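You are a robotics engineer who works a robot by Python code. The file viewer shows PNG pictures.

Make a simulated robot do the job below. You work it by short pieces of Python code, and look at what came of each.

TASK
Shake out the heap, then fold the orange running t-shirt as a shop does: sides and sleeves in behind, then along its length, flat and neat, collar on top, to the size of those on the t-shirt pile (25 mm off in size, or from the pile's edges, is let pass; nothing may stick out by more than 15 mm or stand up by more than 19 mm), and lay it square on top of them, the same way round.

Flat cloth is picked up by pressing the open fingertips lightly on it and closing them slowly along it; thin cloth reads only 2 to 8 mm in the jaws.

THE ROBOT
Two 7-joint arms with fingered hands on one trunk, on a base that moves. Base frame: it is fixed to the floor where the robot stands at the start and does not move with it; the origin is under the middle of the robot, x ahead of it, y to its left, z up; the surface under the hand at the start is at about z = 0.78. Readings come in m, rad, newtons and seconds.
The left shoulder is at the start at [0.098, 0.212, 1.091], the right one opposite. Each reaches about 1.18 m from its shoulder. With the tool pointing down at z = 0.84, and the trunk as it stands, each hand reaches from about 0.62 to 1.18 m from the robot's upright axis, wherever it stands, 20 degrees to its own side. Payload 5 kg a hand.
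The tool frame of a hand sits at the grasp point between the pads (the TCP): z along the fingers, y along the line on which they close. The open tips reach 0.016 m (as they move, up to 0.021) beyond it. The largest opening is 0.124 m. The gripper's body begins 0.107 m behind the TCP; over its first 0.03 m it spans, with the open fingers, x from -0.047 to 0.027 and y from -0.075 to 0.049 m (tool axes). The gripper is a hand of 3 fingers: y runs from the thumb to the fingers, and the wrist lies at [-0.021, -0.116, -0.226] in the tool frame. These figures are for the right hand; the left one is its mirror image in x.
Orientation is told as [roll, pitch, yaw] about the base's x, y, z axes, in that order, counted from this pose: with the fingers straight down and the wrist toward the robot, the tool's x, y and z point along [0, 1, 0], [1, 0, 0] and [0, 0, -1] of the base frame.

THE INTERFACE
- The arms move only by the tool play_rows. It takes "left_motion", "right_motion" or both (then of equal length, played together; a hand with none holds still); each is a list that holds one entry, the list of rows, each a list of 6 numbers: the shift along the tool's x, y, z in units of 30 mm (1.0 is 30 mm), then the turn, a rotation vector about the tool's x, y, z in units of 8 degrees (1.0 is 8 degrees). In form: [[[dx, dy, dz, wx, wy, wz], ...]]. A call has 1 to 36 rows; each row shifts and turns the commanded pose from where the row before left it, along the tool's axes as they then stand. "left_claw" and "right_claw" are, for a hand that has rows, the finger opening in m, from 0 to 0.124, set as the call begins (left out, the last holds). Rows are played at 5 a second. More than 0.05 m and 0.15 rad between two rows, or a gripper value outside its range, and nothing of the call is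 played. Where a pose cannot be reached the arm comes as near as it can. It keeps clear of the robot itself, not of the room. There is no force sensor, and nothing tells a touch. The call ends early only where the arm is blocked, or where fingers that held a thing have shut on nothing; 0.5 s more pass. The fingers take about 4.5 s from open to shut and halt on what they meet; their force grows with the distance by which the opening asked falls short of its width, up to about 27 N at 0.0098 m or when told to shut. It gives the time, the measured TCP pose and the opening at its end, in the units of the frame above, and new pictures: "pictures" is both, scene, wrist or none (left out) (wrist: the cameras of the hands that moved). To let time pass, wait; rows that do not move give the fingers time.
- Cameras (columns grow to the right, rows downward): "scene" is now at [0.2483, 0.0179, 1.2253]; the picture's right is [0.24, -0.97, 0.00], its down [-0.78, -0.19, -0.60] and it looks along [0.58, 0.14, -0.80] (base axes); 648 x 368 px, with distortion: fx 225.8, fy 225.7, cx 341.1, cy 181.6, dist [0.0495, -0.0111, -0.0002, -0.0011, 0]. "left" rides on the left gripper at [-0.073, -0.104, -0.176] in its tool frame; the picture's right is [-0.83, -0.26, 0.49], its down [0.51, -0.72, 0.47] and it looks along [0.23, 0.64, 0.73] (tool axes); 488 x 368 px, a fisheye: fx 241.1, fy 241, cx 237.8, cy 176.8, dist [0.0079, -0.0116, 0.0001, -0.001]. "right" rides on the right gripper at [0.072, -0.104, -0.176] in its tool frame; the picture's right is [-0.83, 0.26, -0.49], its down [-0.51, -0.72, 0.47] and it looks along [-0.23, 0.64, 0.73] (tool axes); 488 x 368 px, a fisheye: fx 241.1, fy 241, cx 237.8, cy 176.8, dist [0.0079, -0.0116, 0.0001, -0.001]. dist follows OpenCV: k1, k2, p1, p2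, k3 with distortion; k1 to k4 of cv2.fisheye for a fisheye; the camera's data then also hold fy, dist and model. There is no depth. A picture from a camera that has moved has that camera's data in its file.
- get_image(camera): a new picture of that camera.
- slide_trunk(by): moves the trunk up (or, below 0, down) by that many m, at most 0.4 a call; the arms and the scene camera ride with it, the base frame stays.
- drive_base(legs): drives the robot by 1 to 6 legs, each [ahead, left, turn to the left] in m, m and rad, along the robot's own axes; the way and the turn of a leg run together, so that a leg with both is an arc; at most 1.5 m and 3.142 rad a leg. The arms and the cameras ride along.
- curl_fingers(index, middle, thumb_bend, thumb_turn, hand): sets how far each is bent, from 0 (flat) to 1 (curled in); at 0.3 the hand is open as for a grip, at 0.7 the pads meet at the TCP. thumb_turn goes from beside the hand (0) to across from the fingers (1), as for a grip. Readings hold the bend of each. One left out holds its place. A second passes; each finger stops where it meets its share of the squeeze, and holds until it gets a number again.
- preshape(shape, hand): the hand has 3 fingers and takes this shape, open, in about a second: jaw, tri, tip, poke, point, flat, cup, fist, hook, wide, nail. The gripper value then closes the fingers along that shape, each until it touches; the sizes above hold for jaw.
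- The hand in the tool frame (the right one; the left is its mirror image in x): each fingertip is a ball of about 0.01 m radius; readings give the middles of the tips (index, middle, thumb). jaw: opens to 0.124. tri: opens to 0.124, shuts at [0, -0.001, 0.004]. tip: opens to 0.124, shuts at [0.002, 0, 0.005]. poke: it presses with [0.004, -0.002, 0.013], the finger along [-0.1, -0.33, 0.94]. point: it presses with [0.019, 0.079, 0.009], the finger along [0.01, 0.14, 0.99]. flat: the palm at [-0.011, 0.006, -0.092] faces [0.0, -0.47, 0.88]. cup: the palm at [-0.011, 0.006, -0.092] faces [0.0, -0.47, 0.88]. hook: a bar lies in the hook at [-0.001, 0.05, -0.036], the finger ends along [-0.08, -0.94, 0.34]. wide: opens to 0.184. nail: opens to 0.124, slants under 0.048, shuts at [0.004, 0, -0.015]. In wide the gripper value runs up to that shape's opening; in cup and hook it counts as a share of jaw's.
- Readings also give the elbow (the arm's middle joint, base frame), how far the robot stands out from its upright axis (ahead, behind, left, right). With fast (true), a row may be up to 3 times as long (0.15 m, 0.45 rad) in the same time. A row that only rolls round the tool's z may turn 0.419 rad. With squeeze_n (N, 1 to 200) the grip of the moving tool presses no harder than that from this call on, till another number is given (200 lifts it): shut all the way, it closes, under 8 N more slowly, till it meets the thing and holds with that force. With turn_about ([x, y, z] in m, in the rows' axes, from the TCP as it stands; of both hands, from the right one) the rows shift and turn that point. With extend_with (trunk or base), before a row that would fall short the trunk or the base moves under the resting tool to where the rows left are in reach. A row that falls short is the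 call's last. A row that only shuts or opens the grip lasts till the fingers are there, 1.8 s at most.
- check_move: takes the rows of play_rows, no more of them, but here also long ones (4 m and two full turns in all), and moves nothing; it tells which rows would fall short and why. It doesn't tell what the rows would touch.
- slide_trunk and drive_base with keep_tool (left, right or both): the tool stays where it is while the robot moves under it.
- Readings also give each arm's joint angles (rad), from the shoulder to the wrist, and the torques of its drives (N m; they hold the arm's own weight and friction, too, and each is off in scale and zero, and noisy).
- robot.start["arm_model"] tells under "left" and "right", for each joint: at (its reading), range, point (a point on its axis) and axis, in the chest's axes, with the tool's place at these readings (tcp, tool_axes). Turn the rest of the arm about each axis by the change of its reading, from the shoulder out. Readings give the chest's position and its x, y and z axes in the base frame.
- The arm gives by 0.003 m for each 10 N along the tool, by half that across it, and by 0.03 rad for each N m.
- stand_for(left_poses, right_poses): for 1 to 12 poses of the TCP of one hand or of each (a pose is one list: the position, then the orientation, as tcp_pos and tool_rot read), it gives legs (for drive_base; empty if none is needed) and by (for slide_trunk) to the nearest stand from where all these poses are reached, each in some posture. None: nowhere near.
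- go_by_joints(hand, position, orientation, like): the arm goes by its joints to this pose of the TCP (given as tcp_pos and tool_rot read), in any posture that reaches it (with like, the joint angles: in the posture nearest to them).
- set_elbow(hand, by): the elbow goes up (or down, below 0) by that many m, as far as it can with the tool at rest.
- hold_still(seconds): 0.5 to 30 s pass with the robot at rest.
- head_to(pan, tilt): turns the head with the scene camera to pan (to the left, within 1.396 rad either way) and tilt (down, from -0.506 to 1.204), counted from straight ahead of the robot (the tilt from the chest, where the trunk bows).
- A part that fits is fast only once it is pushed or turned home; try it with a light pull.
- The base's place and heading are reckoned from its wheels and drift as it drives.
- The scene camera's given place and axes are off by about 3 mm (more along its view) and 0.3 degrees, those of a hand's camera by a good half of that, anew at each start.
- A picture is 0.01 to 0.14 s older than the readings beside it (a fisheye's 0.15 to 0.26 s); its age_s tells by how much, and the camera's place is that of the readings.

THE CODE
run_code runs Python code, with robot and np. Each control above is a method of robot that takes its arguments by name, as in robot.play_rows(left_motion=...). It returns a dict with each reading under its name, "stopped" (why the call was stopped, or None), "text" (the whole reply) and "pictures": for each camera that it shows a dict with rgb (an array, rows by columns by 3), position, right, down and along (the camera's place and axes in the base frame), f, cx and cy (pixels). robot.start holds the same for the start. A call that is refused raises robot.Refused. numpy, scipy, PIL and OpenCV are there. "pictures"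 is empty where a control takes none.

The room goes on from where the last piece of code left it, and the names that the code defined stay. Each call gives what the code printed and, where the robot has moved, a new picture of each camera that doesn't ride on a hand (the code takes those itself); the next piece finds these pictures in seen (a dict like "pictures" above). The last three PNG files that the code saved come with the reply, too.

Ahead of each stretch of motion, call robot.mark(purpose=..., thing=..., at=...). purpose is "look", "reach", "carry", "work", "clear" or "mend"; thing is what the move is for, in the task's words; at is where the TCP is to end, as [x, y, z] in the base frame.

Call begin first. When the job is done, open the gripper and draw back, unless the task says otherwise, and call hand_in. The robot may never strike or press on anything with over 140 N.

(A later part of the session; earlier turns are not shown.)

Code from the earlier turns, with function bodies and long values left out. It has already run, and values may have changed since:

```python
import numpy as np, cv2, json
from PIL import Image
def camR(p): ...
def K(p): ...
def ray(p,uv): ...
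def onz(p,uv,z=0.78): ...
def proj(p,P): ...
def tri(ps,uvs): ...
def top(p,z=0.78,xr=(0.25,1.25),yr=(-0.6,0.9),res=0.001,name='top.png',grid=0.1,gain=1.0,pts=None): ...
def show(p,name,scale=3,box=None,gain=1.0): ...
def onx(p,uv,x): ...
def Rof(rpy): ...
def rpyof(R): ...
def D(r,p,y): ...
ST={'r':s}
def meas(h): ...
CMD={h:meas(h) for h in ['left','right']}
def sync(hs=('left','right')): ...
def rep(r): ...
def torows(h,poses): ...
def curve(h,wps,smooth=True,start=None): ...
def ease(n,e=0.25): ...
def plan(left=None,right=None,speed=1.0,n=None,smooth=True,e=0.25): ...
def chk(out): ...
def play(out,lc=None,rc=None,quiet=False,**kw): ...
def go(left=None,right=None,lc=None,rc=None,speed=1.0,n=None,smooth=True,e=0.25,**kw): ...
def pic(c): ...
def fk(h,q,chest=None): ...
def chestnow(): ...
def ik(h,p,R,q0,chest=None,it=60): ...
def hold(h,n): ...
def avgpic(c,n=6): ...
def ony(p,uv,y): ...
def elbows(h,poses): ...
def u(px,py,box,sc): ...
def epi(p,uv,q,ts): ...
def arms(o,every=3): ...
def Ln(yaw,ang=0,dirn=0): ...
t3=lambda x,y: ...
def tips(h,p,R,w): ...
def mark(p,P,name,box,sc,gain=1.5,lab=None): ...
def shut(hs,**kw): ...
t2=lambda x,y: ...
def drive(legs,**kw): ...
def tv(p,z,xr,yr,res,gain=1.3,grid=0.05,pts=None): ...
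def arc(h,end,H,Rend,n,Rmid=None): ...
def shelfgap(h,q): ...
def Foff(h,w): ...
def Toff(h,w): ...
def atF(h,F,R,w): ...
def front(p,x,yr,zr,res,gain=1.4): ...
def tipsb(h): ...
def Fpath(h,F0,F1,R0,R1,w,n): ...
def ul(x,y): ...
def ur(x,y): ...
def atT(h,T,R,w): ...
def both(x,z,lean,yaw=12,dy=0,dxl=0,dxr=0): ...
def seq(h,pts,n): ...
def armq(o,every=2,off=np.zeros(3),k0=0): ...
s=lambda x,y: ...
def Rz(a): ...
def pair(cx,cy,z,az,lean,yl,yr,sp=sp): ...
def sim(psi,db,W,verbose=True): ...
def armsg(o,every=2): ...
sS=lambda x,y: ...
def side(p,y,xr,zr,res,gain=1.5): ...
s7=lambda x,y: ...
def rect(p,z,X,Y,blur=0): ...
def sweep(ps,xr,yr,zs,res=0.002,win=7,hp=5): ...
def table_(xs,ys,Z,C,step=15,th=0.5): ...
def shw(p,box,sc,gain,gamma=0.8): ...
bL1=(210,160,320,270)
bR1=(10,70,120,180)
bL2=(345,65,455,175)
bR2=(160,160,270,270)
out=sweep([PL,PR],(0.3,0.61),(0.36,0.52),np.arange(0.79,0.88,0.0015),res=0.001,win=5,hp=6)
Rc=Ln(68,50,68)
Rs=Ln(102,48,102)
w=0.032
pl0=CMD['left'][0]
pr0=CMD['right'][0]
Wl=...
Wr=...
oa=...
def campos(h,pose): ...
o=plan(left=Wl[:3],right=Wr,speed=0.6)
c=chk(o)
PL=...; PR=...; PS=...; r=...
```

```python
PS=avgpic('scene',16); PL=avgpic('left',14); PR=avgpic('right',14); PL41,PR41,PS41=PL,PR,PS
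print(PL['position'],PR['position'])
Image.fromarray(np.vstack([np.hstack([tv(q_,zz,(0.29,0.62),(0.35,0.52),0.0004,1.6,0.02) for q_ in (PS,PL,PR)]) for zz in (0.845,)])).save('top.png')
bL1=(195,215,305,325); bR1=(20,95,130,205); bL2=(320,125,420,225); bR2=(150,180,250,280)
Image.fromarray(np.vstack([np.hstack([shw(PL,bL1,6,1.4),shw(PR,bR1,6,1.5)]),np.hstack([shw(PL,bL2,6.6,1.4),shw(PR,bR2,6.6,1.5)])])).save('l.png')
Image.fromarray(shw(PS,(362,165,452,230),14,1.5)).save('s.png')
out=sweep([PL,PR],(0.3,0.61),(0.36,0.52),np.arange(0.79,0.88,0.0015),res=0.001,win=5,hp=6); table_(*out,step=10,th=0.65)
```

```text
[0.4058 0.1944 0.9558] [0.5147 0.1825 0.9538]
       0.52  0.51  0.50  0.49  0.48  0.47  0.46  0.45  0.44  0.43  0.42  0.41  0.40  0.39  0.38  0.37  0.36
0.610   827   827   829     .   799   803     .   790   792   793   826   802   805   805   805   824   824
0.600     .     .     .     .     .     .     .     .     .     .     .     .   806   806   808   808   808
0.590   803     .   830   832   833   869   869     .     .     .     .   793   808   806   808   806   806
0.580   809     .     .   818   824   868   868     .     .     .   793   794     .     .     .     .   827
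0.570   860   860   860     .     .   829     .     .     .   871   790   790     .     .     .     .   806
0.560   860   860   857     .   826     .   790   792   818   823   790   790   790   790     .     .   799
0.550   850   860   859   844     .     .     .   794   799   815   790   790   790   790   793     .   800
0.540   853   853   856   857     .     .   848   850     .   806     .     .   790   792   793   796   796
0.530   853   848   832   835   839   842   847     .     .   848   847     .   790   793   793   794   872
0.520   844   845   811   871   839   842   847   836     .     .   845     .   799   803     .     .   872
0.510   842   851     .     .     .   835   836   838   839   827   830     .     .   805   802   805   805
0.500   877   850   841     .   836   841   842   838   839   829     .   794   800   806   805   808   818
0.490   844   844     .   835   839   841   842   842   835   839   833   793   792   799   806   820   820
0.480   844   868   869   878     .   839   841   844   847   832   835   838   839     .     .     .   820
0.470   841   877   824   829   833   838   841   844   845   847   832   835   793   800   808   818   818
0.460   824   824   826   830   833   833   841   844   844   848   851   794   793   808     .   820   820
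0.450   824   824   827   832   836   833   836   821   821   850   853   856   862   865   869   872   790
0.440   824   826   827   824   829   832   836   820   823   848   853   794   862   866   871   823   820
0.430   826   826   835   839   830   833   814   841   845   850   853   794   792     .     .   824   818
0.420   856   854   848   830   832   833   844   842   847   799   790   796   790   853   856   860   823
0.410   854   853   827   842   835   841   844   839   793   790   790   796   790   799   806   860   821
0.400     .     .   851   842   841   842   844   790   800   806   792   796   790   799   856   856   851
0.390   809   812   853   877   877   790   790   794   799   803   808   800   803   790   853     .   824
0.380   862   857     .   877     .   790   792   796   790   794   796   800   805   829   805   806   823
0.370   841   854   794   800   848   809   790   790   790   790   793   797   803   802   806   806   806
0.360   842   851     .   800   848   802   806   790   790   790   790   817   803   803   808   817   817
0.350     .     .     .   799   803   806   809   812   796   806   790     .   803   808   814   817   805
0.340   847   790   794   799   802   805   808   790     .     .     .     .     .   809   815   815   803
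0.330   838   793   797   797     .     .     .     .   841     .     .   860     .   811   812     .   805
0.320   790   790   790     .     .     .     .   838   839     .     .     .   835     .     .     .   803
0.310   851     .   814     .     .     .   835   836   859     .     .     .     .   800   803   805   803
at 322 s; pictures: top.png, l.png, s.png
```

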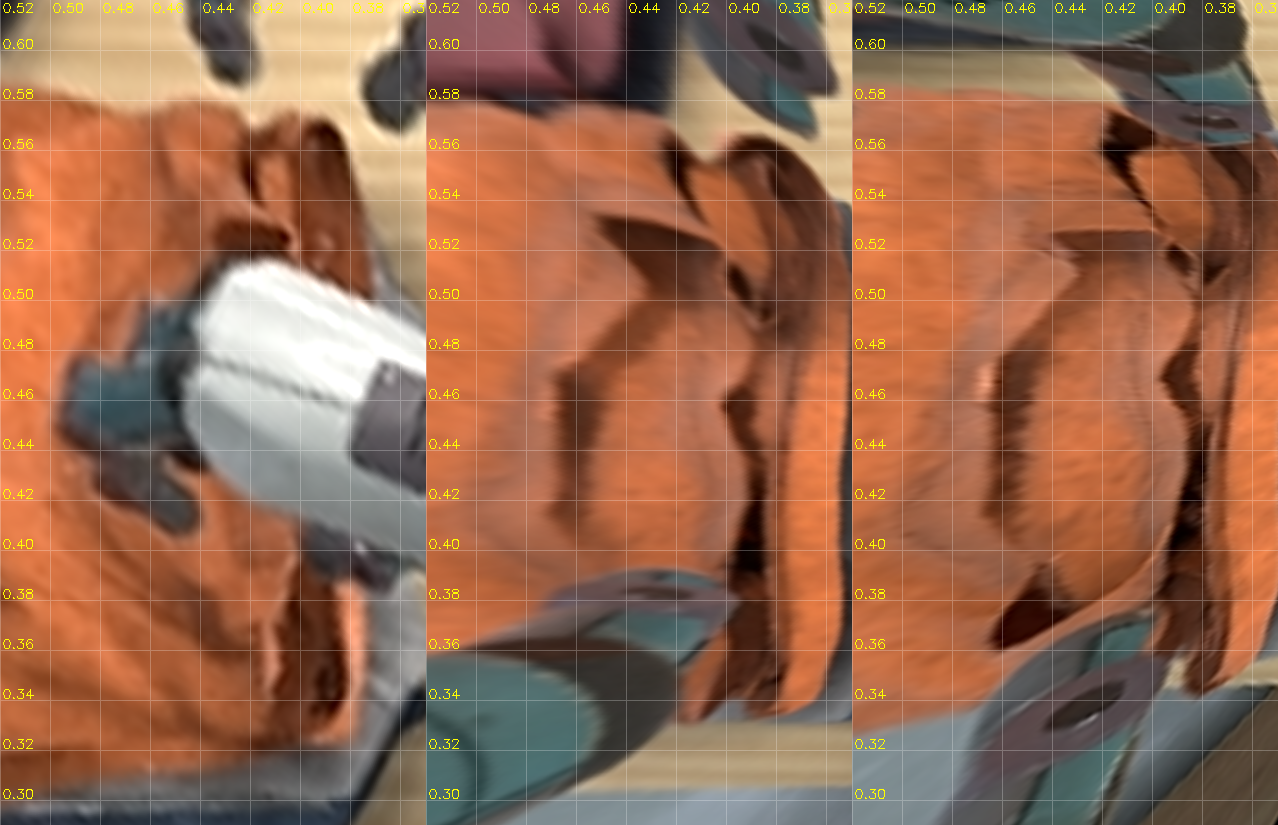

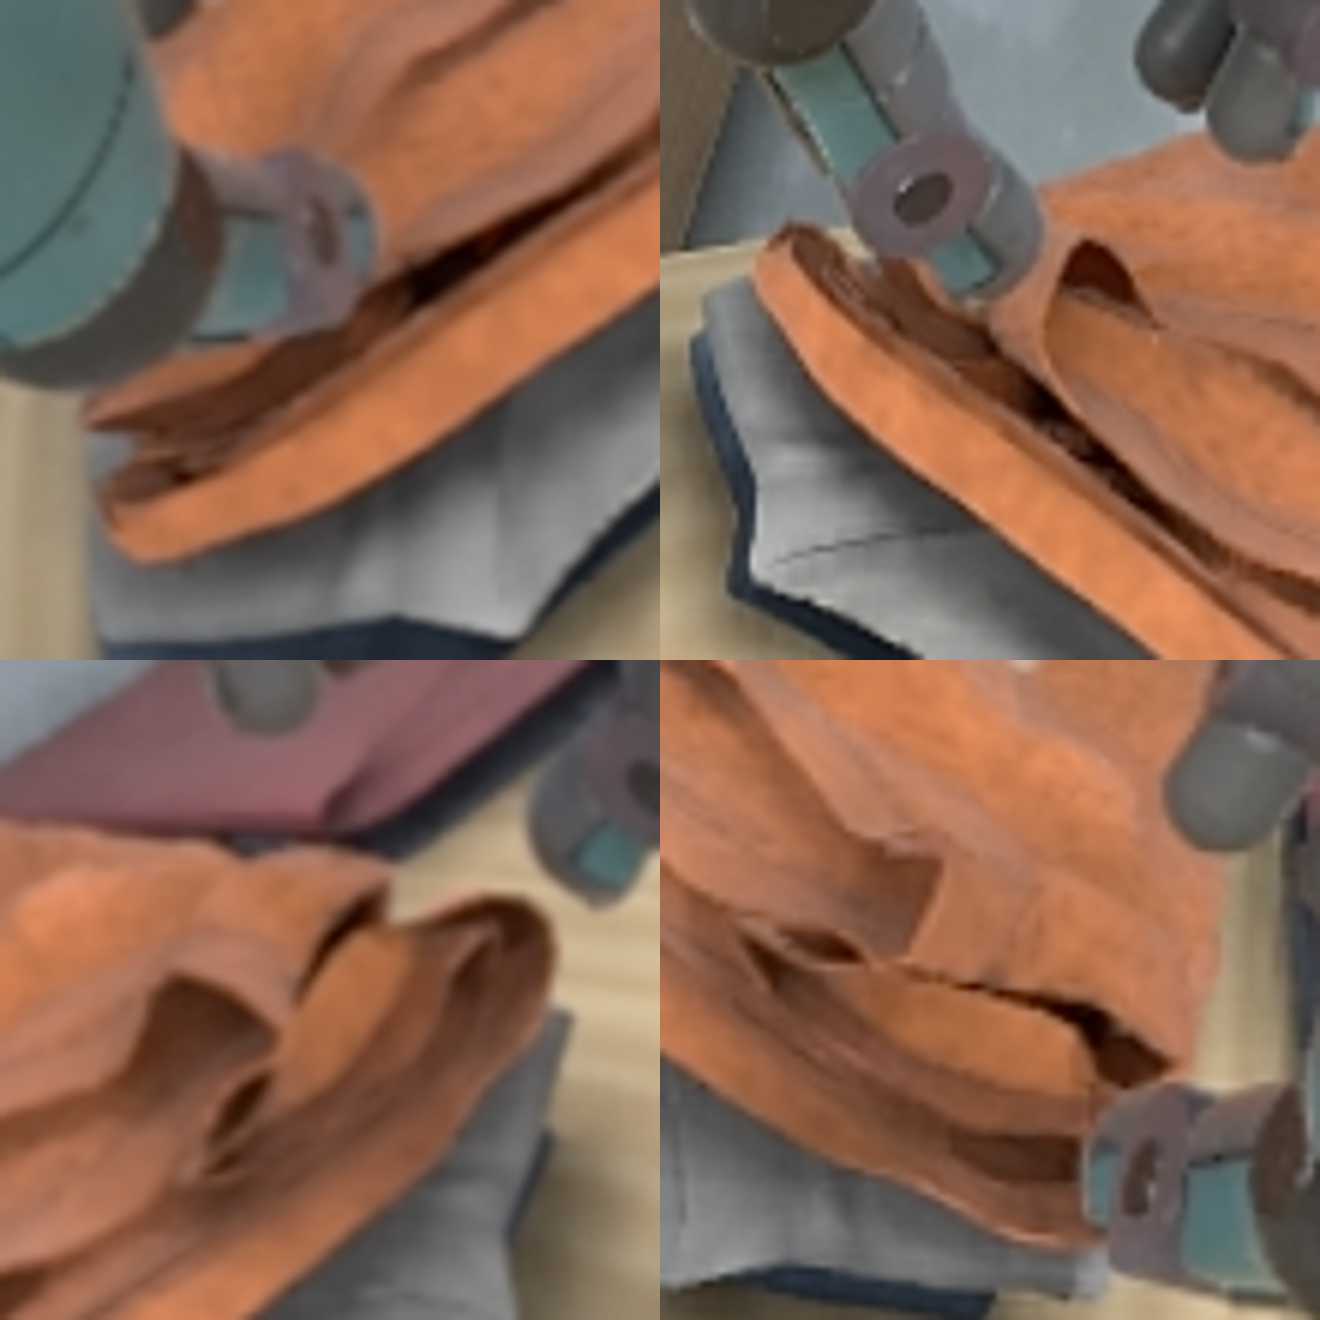

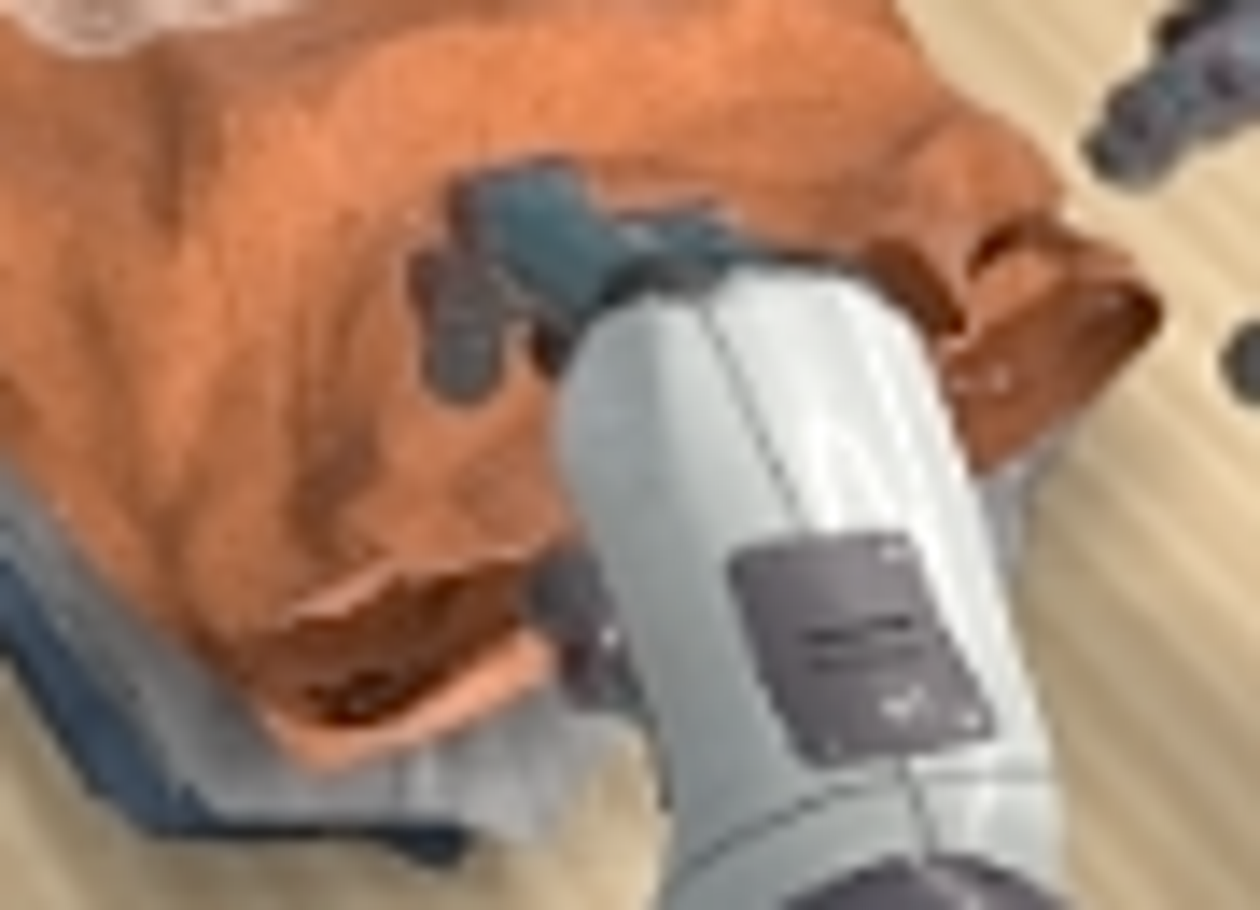

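```python
robot.mark(purpose='mend',thing='orange running t-shirt: take its shoulders, to draw them out over the hem',at=[0.356,0.44,0.855])
w=0.046; Rl=Ln(78,47,78); Rr=Ln(93,47,93)
Wl=[atT('left',[0.352,0.386,0.860],Ln(77,45,77),w),atT('left',[0.348,0.397,0.843],Rl,w),atT('left',[0.349,0.403,0.829],Rl,w),atT('left',[0.352,0.423,0.829],Rl,w)]
Wr=[atT('right',[0.559,0.385,0.860],Ln(94,45,94),w),atT('right',[0.556,0.398,0.843],Rr,w),atT('right',[0.556,0.405,0.828],Rr,w),atT('right',[0.555,0.430,0.828],Rr,w)]
def byway(Ws,ns):
    out={}
    for h,W in Ws.items():
        pts=[CMD[h]]+W; out[h]=[]
        for k,n_ in enumerate(ns): out[h]+=seq(h,pts[k:k+2],n_)
    return out
o=byway({'left':Wl,'right':Wr},[4,2,2,4])
c=chk(o); armsg(o,3)
if 'every row' in c['text']:
    r=play(o,lc=w,rc=w)
    for h in ('left','right'): print(h,tipsb(h))
    PS=avgpic('scene',4); PL=avgpic('left',6); PR=avgpic('right',6)
    show(PL,'l.png',4,(170,30,488,300),1.4); show(PR,'r.png',4,(0,30,318,300),1.5)
```

```text
CHECK 12 rows: every row is in reach
left fingertips at the last pose, as now bent (base frame): [[0.37, 0.462, 0.872], [0.346, 0.467, 0.872], [0.354, 0.428, 0.834]]
right fingertips at the last pose, as now bent (base frame): [[0.546, 0.472, 0.873], [0.57, 0.473, 0.873], [0.556, 0.432, 0.833]]
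 0 | l wr[0.3  0.18 0.98] el[-0.11  0.3   0.85] q[ 0.8  0.1 -1.3  1.9 -1.  -1.7  1.2] e0.000 sh0.41 | r wr[0.61 0.16 0.98] el[ 0.52 -0.28  1.01] q[ 0.2  1.  -0.   2.   1.8 -0.3 -0.9] e0.000 sh0.22
 3 | l wr[0.28 0.18 0.96] el[-0.12  0.31  0.85] q[ 0.8  0.1 -1.3  2.  -1.1 -1.7  1.2] e0.000 sh0.43 | r wr[0.6  0.17 0.96] el[ 0.49 -0.26  0.97] q[ 0.2  0.9 -0.   2.   1.8 -0.3 -1. ] e0.000 sh0.25
 6 | l wr[0.28 0.19 0.93] el[-0.14  0.31  0.85] q[ 0.8  0.1 -1.3  1.9 -1.1 -1.7  1.3] e0.000 sh0.46 | r wr[0.59 0.18 0.93] el[ 0.46 -0.24  0.94] q[ 0.2  0.8 -0.   1.9  1.8 -0.3 -1.1] e0.000 sh0.29
 9 | l wr[0.28 0.2  0.93] el[-0.14  0.31  0.85] q[ 0.8  0.2 -1.3  1.9 -1.1 -1.7  1.3] e0.000 sh0.46 | r wr[0.59 0.2  0.92] el[ 0.46 -0.23  0.93] q[ 0.3  0.7 -0.1  1.9  1.8 -0.3 -1.1] e0.000 sh0.29
11 | l wr[0.28 0.21 0.93] el[-0.14  0.32  0.85] q[ 0.8  0.2 -1.3  1.9 -1.1 -1.7  1.3] e0.000 sh0.46 | r wr[0.59 0.21 0.92] el[ 0.47 -0.22  0.93] q[ 0.3  0.7 -0.1  1.9  1.8 -0.3 -1.1] e0.000 sh0.29
t 326.1 stopped: None
  left [0.3576 0.4429 0.8566] [ -0.2 -46.9  78.2] w 0.0466 elb [-0.14  0.32  0.85] q [ 0.78  0.16 -1.28  1.88 -1.06 -1.67  1.33] cmd-err [ 1.3 -0.1  0.2]
  right [0.5547 0.45   0.8555] [  0.1 -47.   92.9] w 0.0442 elb [ 0.47 -0.22  0.93] q [ 0.29  0.74 -0.1   1.86  1.78 -0.32 -1.07] cmd-err [ 0.8 -0.5  0.1]
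  base [-0.0292, -0.0198, 1.083] out [0.74, 0.26, 0.33, 0.62] trunk [-0.478, 0.085] chest [-0.0113, 0.0155, 1.2959]
left [[0.3702, 0.4667, 0.8768], [0.3471, 0.4712, 0.8778], [0.3538, 0.4233, 0.8284]]
right [[0.5452, 0.4754, 0.8766], [0.5695, 0.477, 0.8761], [0.5557, 0.4291, 0.8275]]
at 326 s; pictures: scene, l.png, r.png
```

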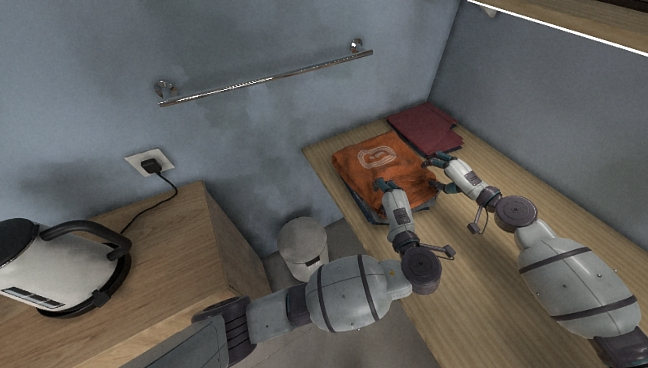

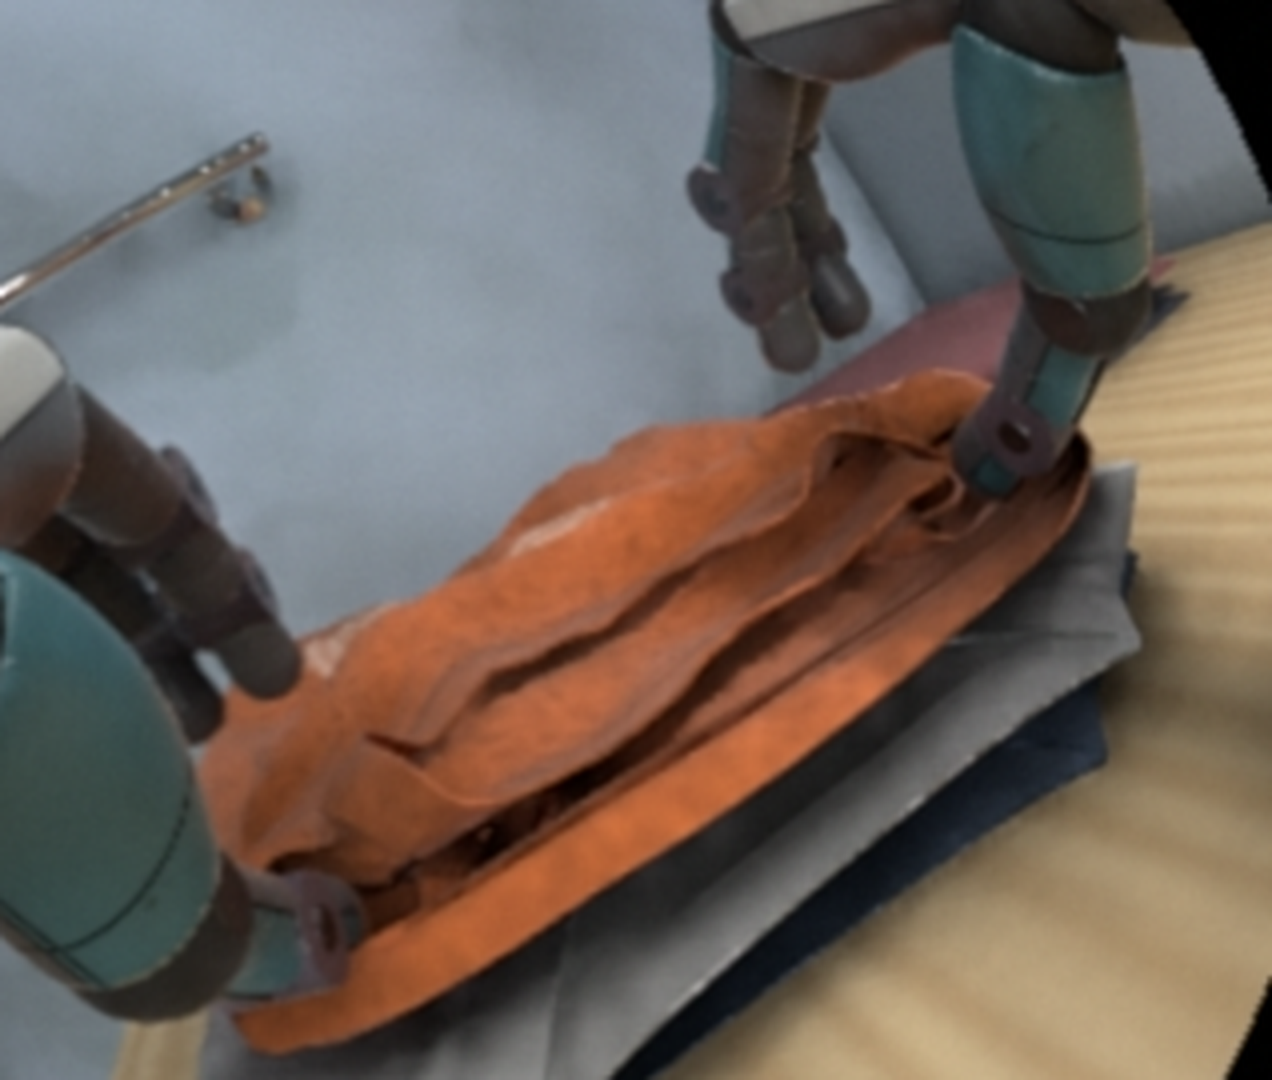

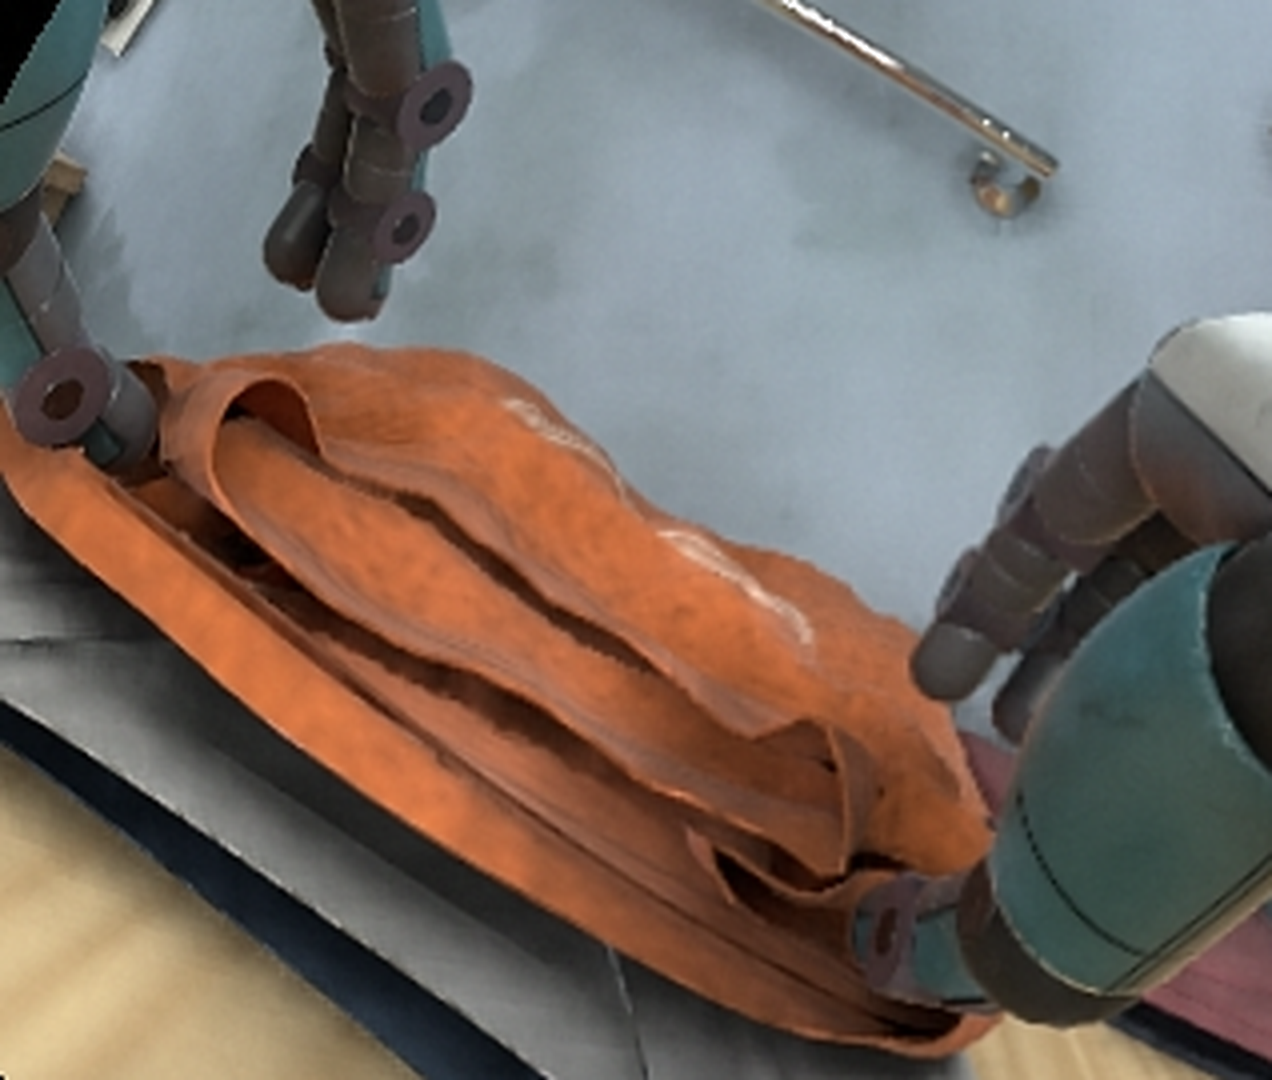

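```python
n=8; o={'left':[],'right':[]}
for i in range(1,n+1):
    t=i/n; wi=0.046*(1-t); k=min(1,t*1.6)
    o['left'].append(atT('left',[0.3525,0.423+0.004*k,0.829+0.011*k],Rl,wi)); o['right'].append(atT('right',[0.555,0.430+0.004*k,0.828+0.012*k],Rr,wi))
r=play(o,lc=0.0,rc=0.0,quiet=True)
r=shut(['left','right'])
pl0=CMD['left'][0]; pr0=CMD['right'][0]
r=go(left=[(pl0+np.array([0,-0.008,0.035]),None)],right=[(pr0+np.array([0.002,-0.008,0.035]),None)],n=4)
PS=avgpic('scene',4); PL=avgpic('left',6); PR=avgpic('right',6)
show(PL,'l.png',3.6,(170,30,488,340),1.4); show(PR,'r.png',3.6,(0,30,318,340),1.5); show(PS,'s.png',7,(300,100,480,250),1.5)
```

```text
t 328.8 {'left': 0.0, 'right': 0.0} {'left': [[-0.0088, 0.0044, 0.0051], [0.0161, 0.0016, 0.0056], [-0.0001, -0.0096, 0.0043]], 'right': [[0.0098, 0.0019, 0.004], [-0.0163, 0.0059, 0.006], [-0.001, -0.0069, 0.0037]]}
t 330.0 stopped: None
  left [0.3548 0.4236 0.8851] [ -0.2 -46.9  78.1] w 0.0 elb [-0.13  0.31  0.85] q [ 0.78  0.14 -1.29  1.94 -1.08 -1.71  1.27] cmd-err [ 1.3 -0.1 -0.5]
  right [0.5571 0.4306 0.8859] [  0.1 -46.9  92.9] w 0.0 elb [ 0.48 -0.24  0.96] q [ 0.25  0.81 -0.06  1.93  1.76 -0.29 -0.98] cmd-err [ 0.4 -0.2  0.3]
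  base [-0.0292, -0.0198, 1.083] out [0.71, 0.26, 0.32, 0.65] trunk [-0.478, 0.085] chest [-0.0113, 0.0158, 1.2958]
at 330 s; pictures: scene, l.png, r.png, s.png
```

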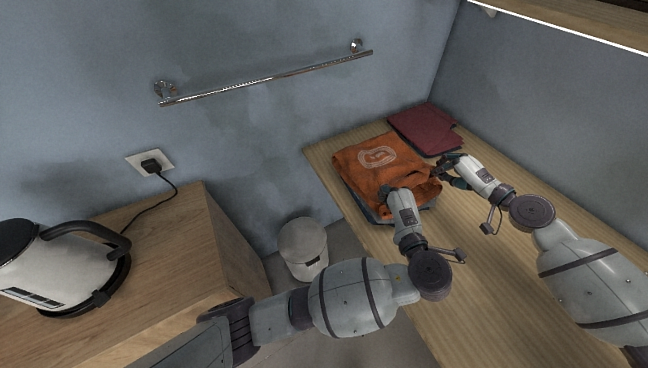

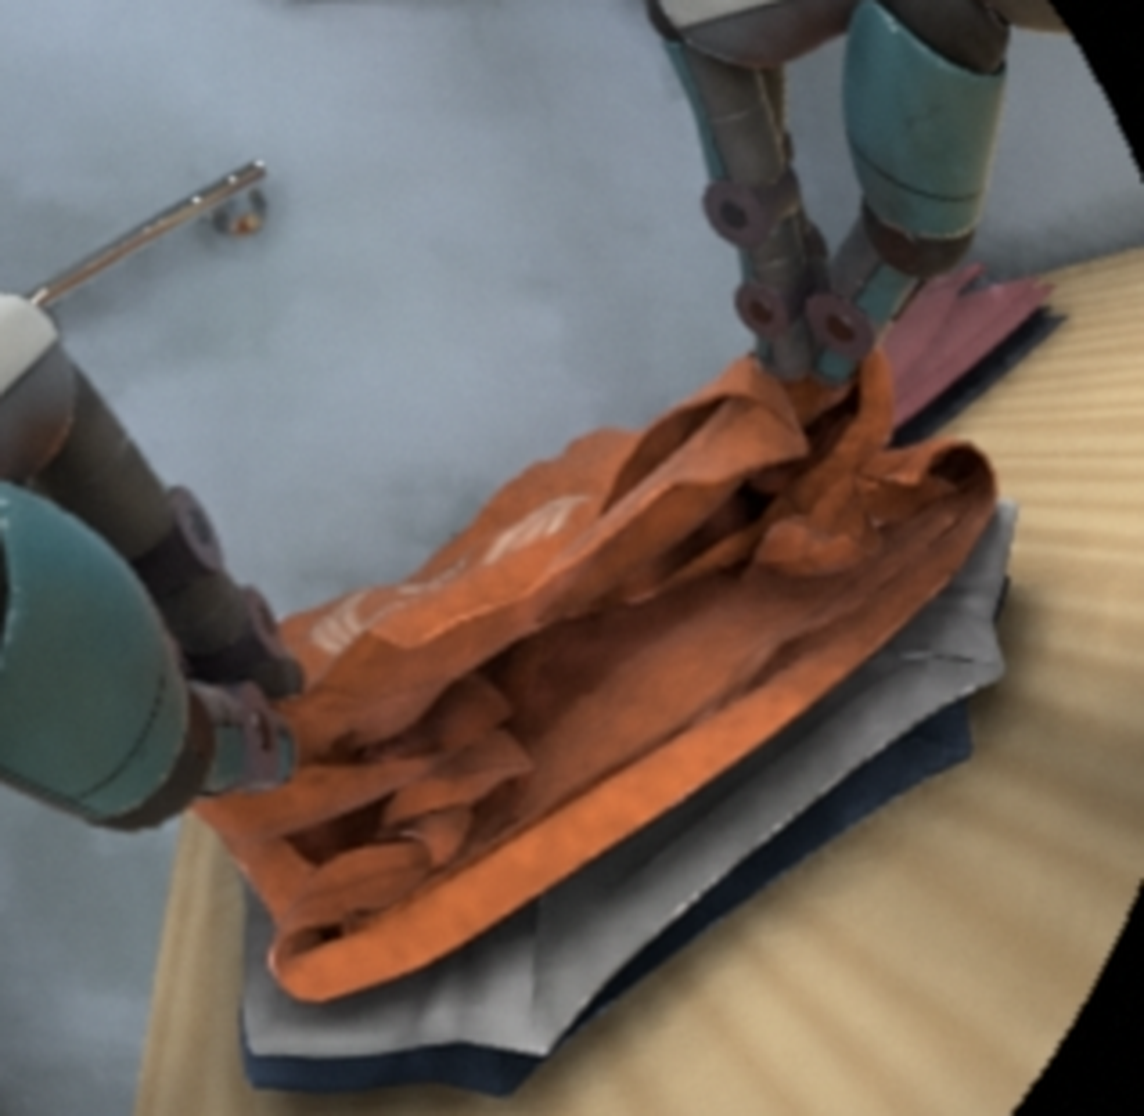

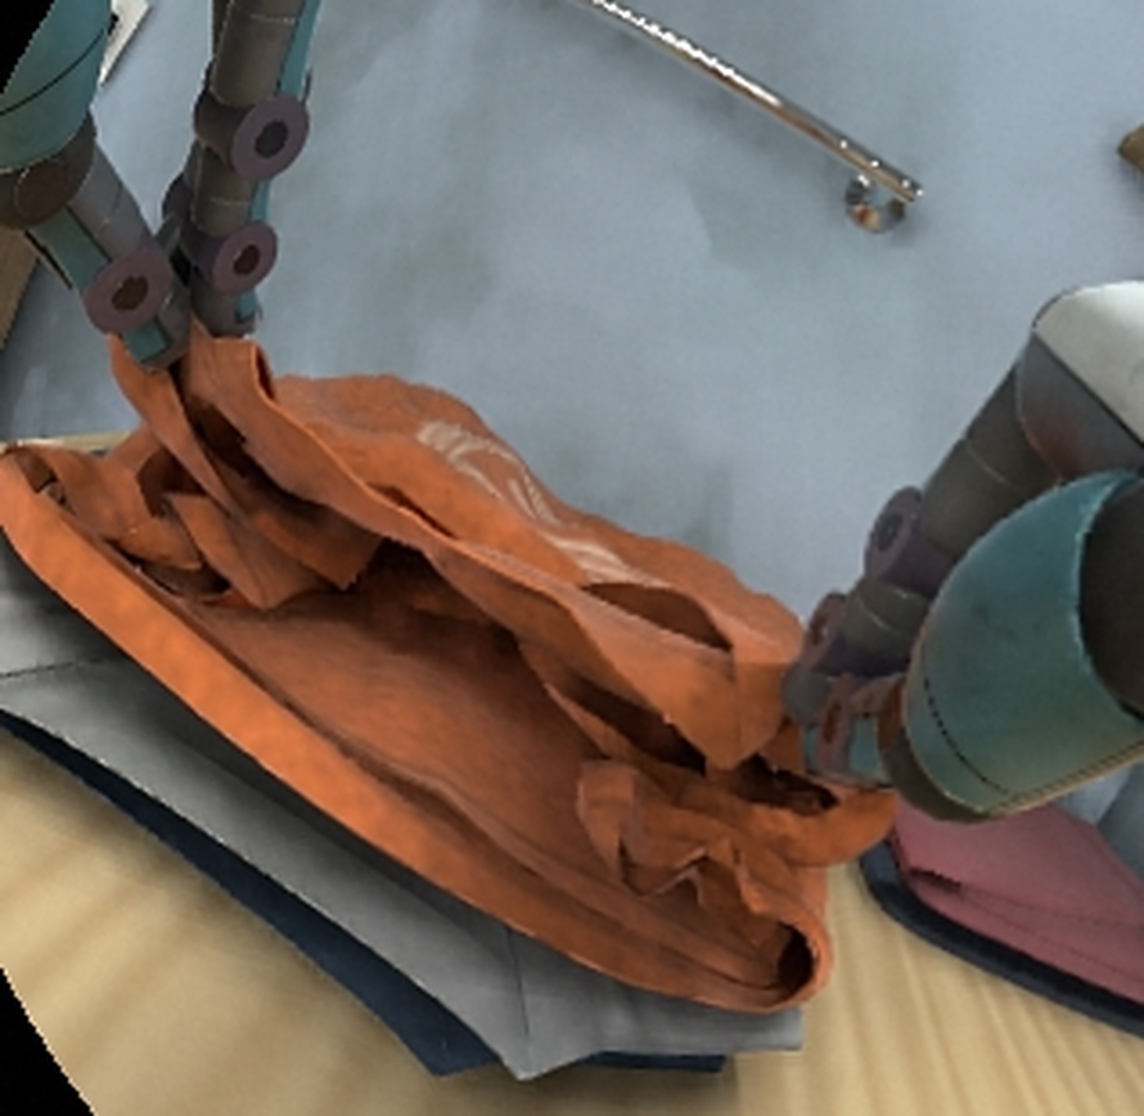

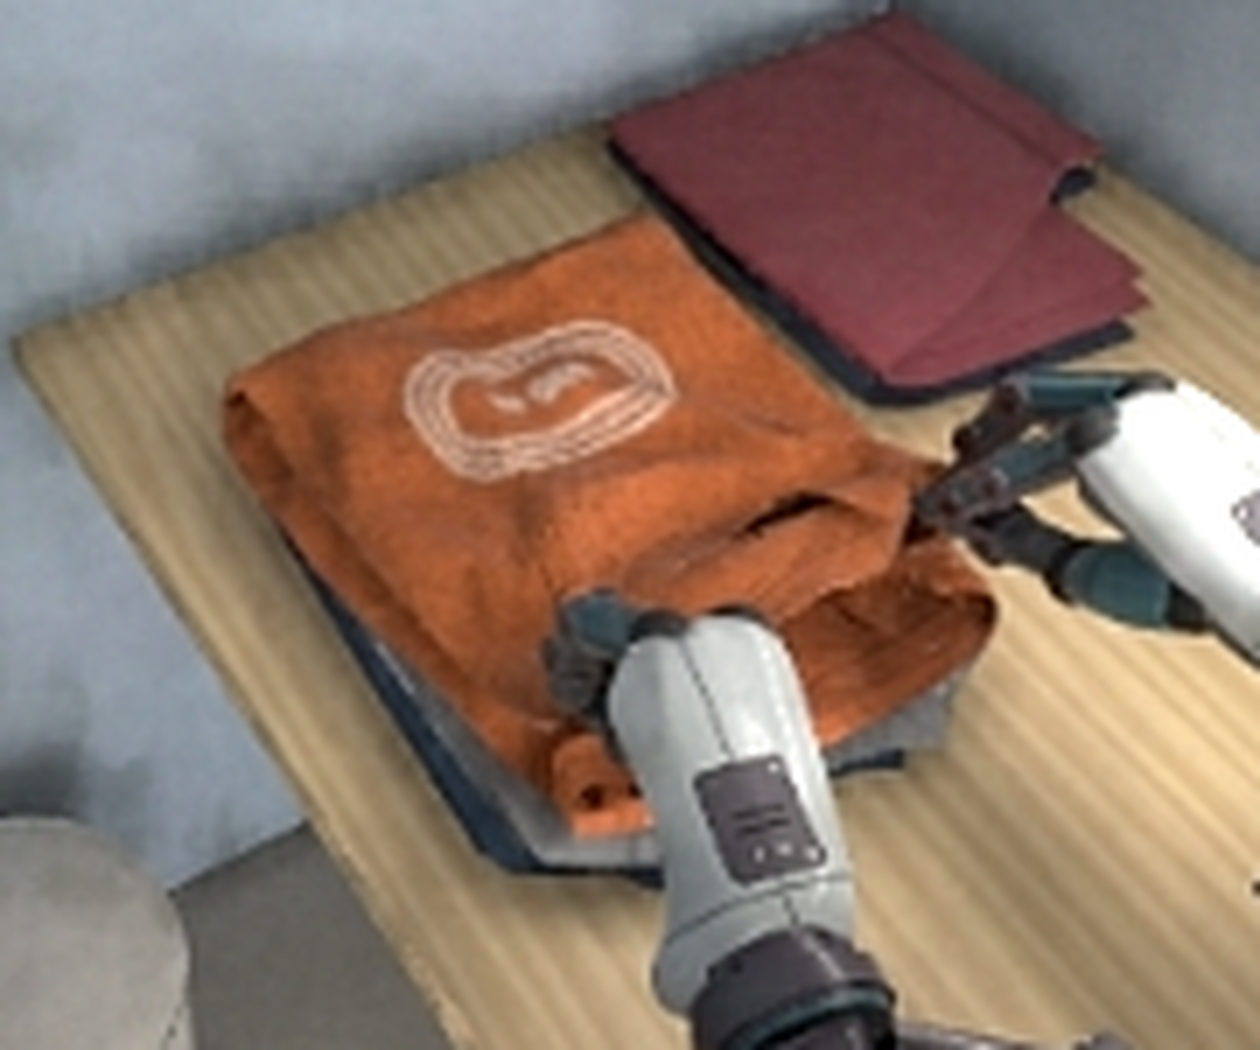

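```python
import inspect
PS=avgpic('scene',4); PL=avgpic('left',3); PR=avgpic('right',3)
from PIL import Image
Image.fromarray(shw(PS,(280,80,500,270),4,1.0)).save('a.png')
show(PL,'b.png',2); show(PR,'c.png',2)
print(CMD)
print(tipsb('left'),tipsb('right'))
```

```text
{'left': (array([0.3535, 0.4237, 0.8856]), array([[-0.9781,  0.1418,  0.1521],
       [ 0.2079,  0.6671,  0.7154],
       [-0.    ,  0.7314, -0.682 ]])), 'right': (array([0.5567, 0.4308, 0.8856]), array([[-0.9986, -0.0357, -0.0383],
       [-0.0523,  0.6811,  0.7304],
       [ 0.    ,  0.7314, -0.682 ]]))}
[[0.3648, 0.4283, 0.8849], [0.3397, 0.4318, 0.8828], [0.3533, 0.419, 0.8753]] [[0.5471, 0.4343, 0.8846], [0.5729, 0.4398, 0.8861], [0.5582, 0.4286, 0.8783]]
at 330 s; pictures: a.png, b.png, c.png
```

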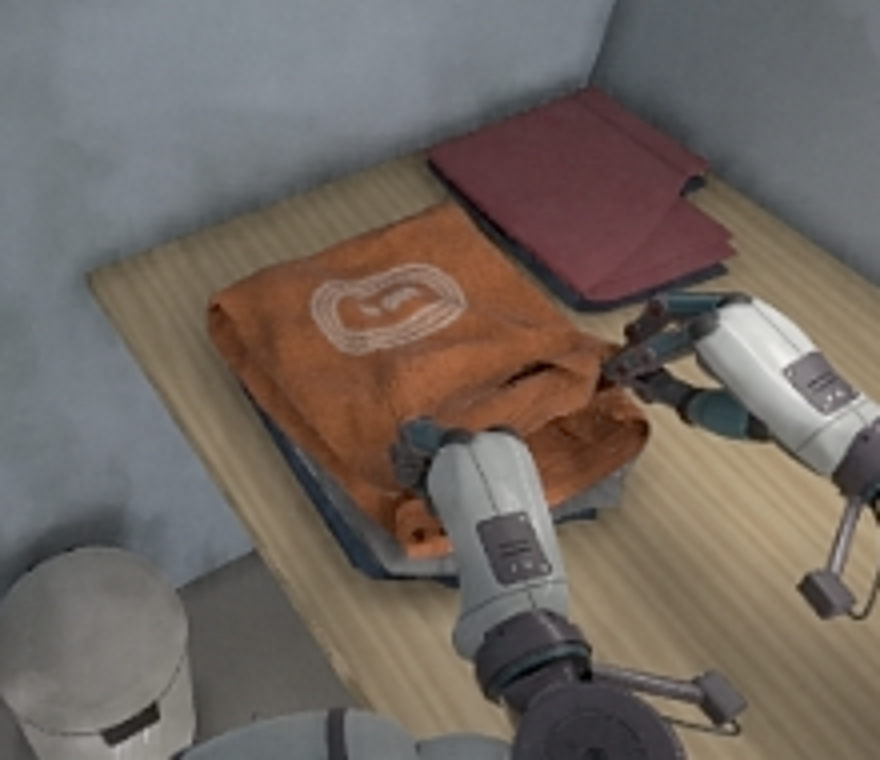

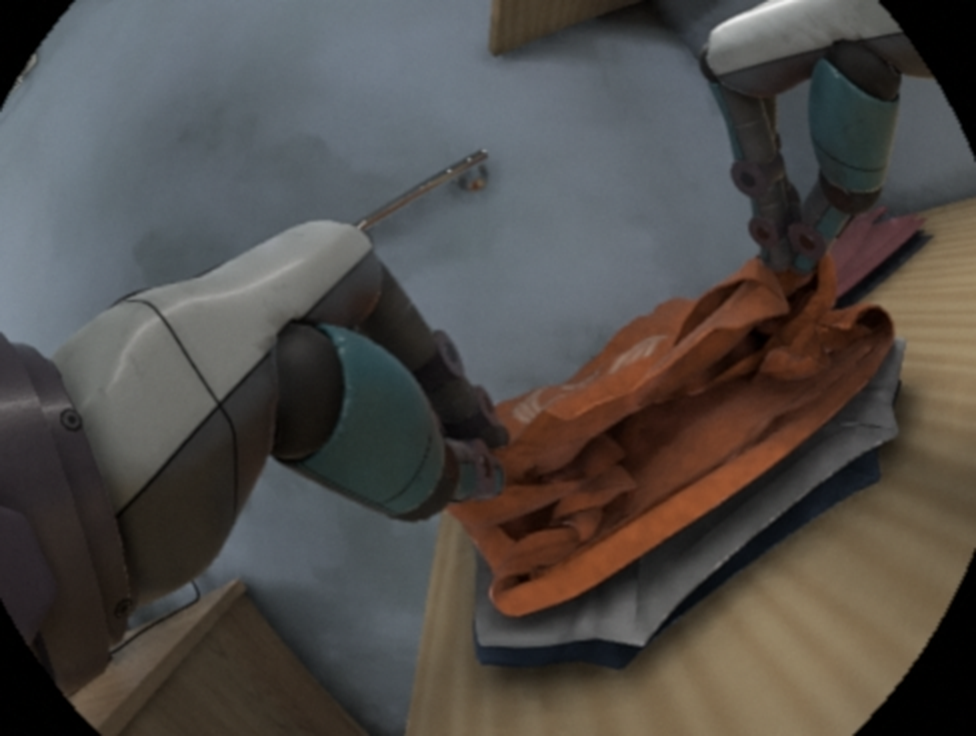

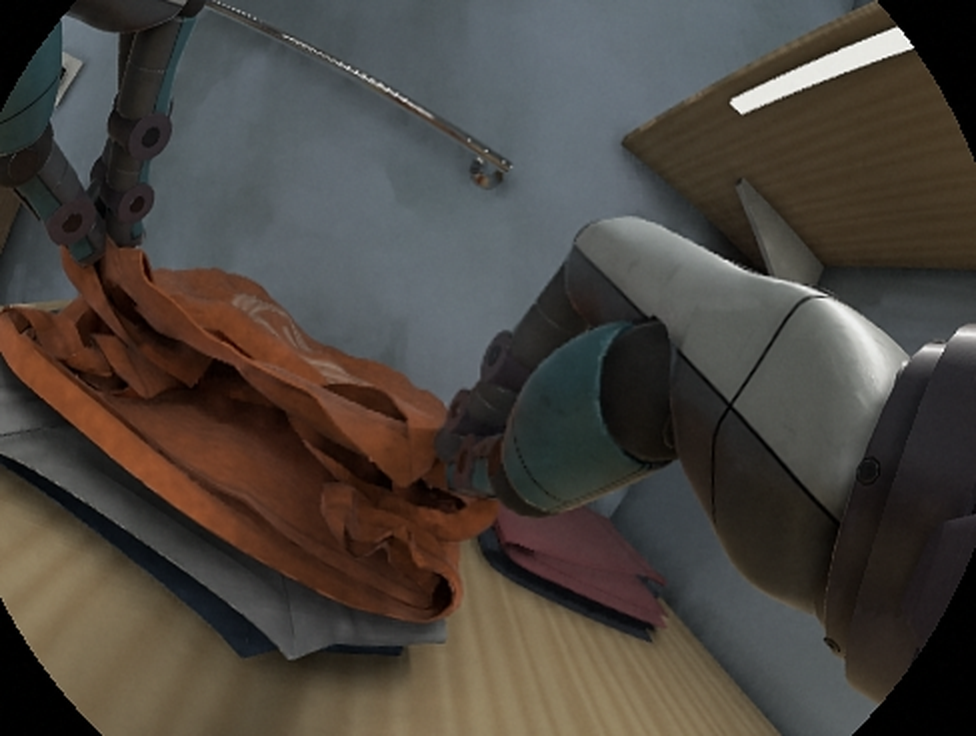

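```python
Image.fromarray(shw(PL,(215,110,465,340),4,1.6)).save('a.png')
Image.fromarray(shw(PR,(0,110,260,340),4,1.6)).save('b.png')
a=tv(PS,0.84,(0.26,0.66),(0.30,0.78),0.0006,1.3)
Image.fromarray(a).save('c.png')
```

```text
at 330 s; pictures: a.png, b.png, c.png
```

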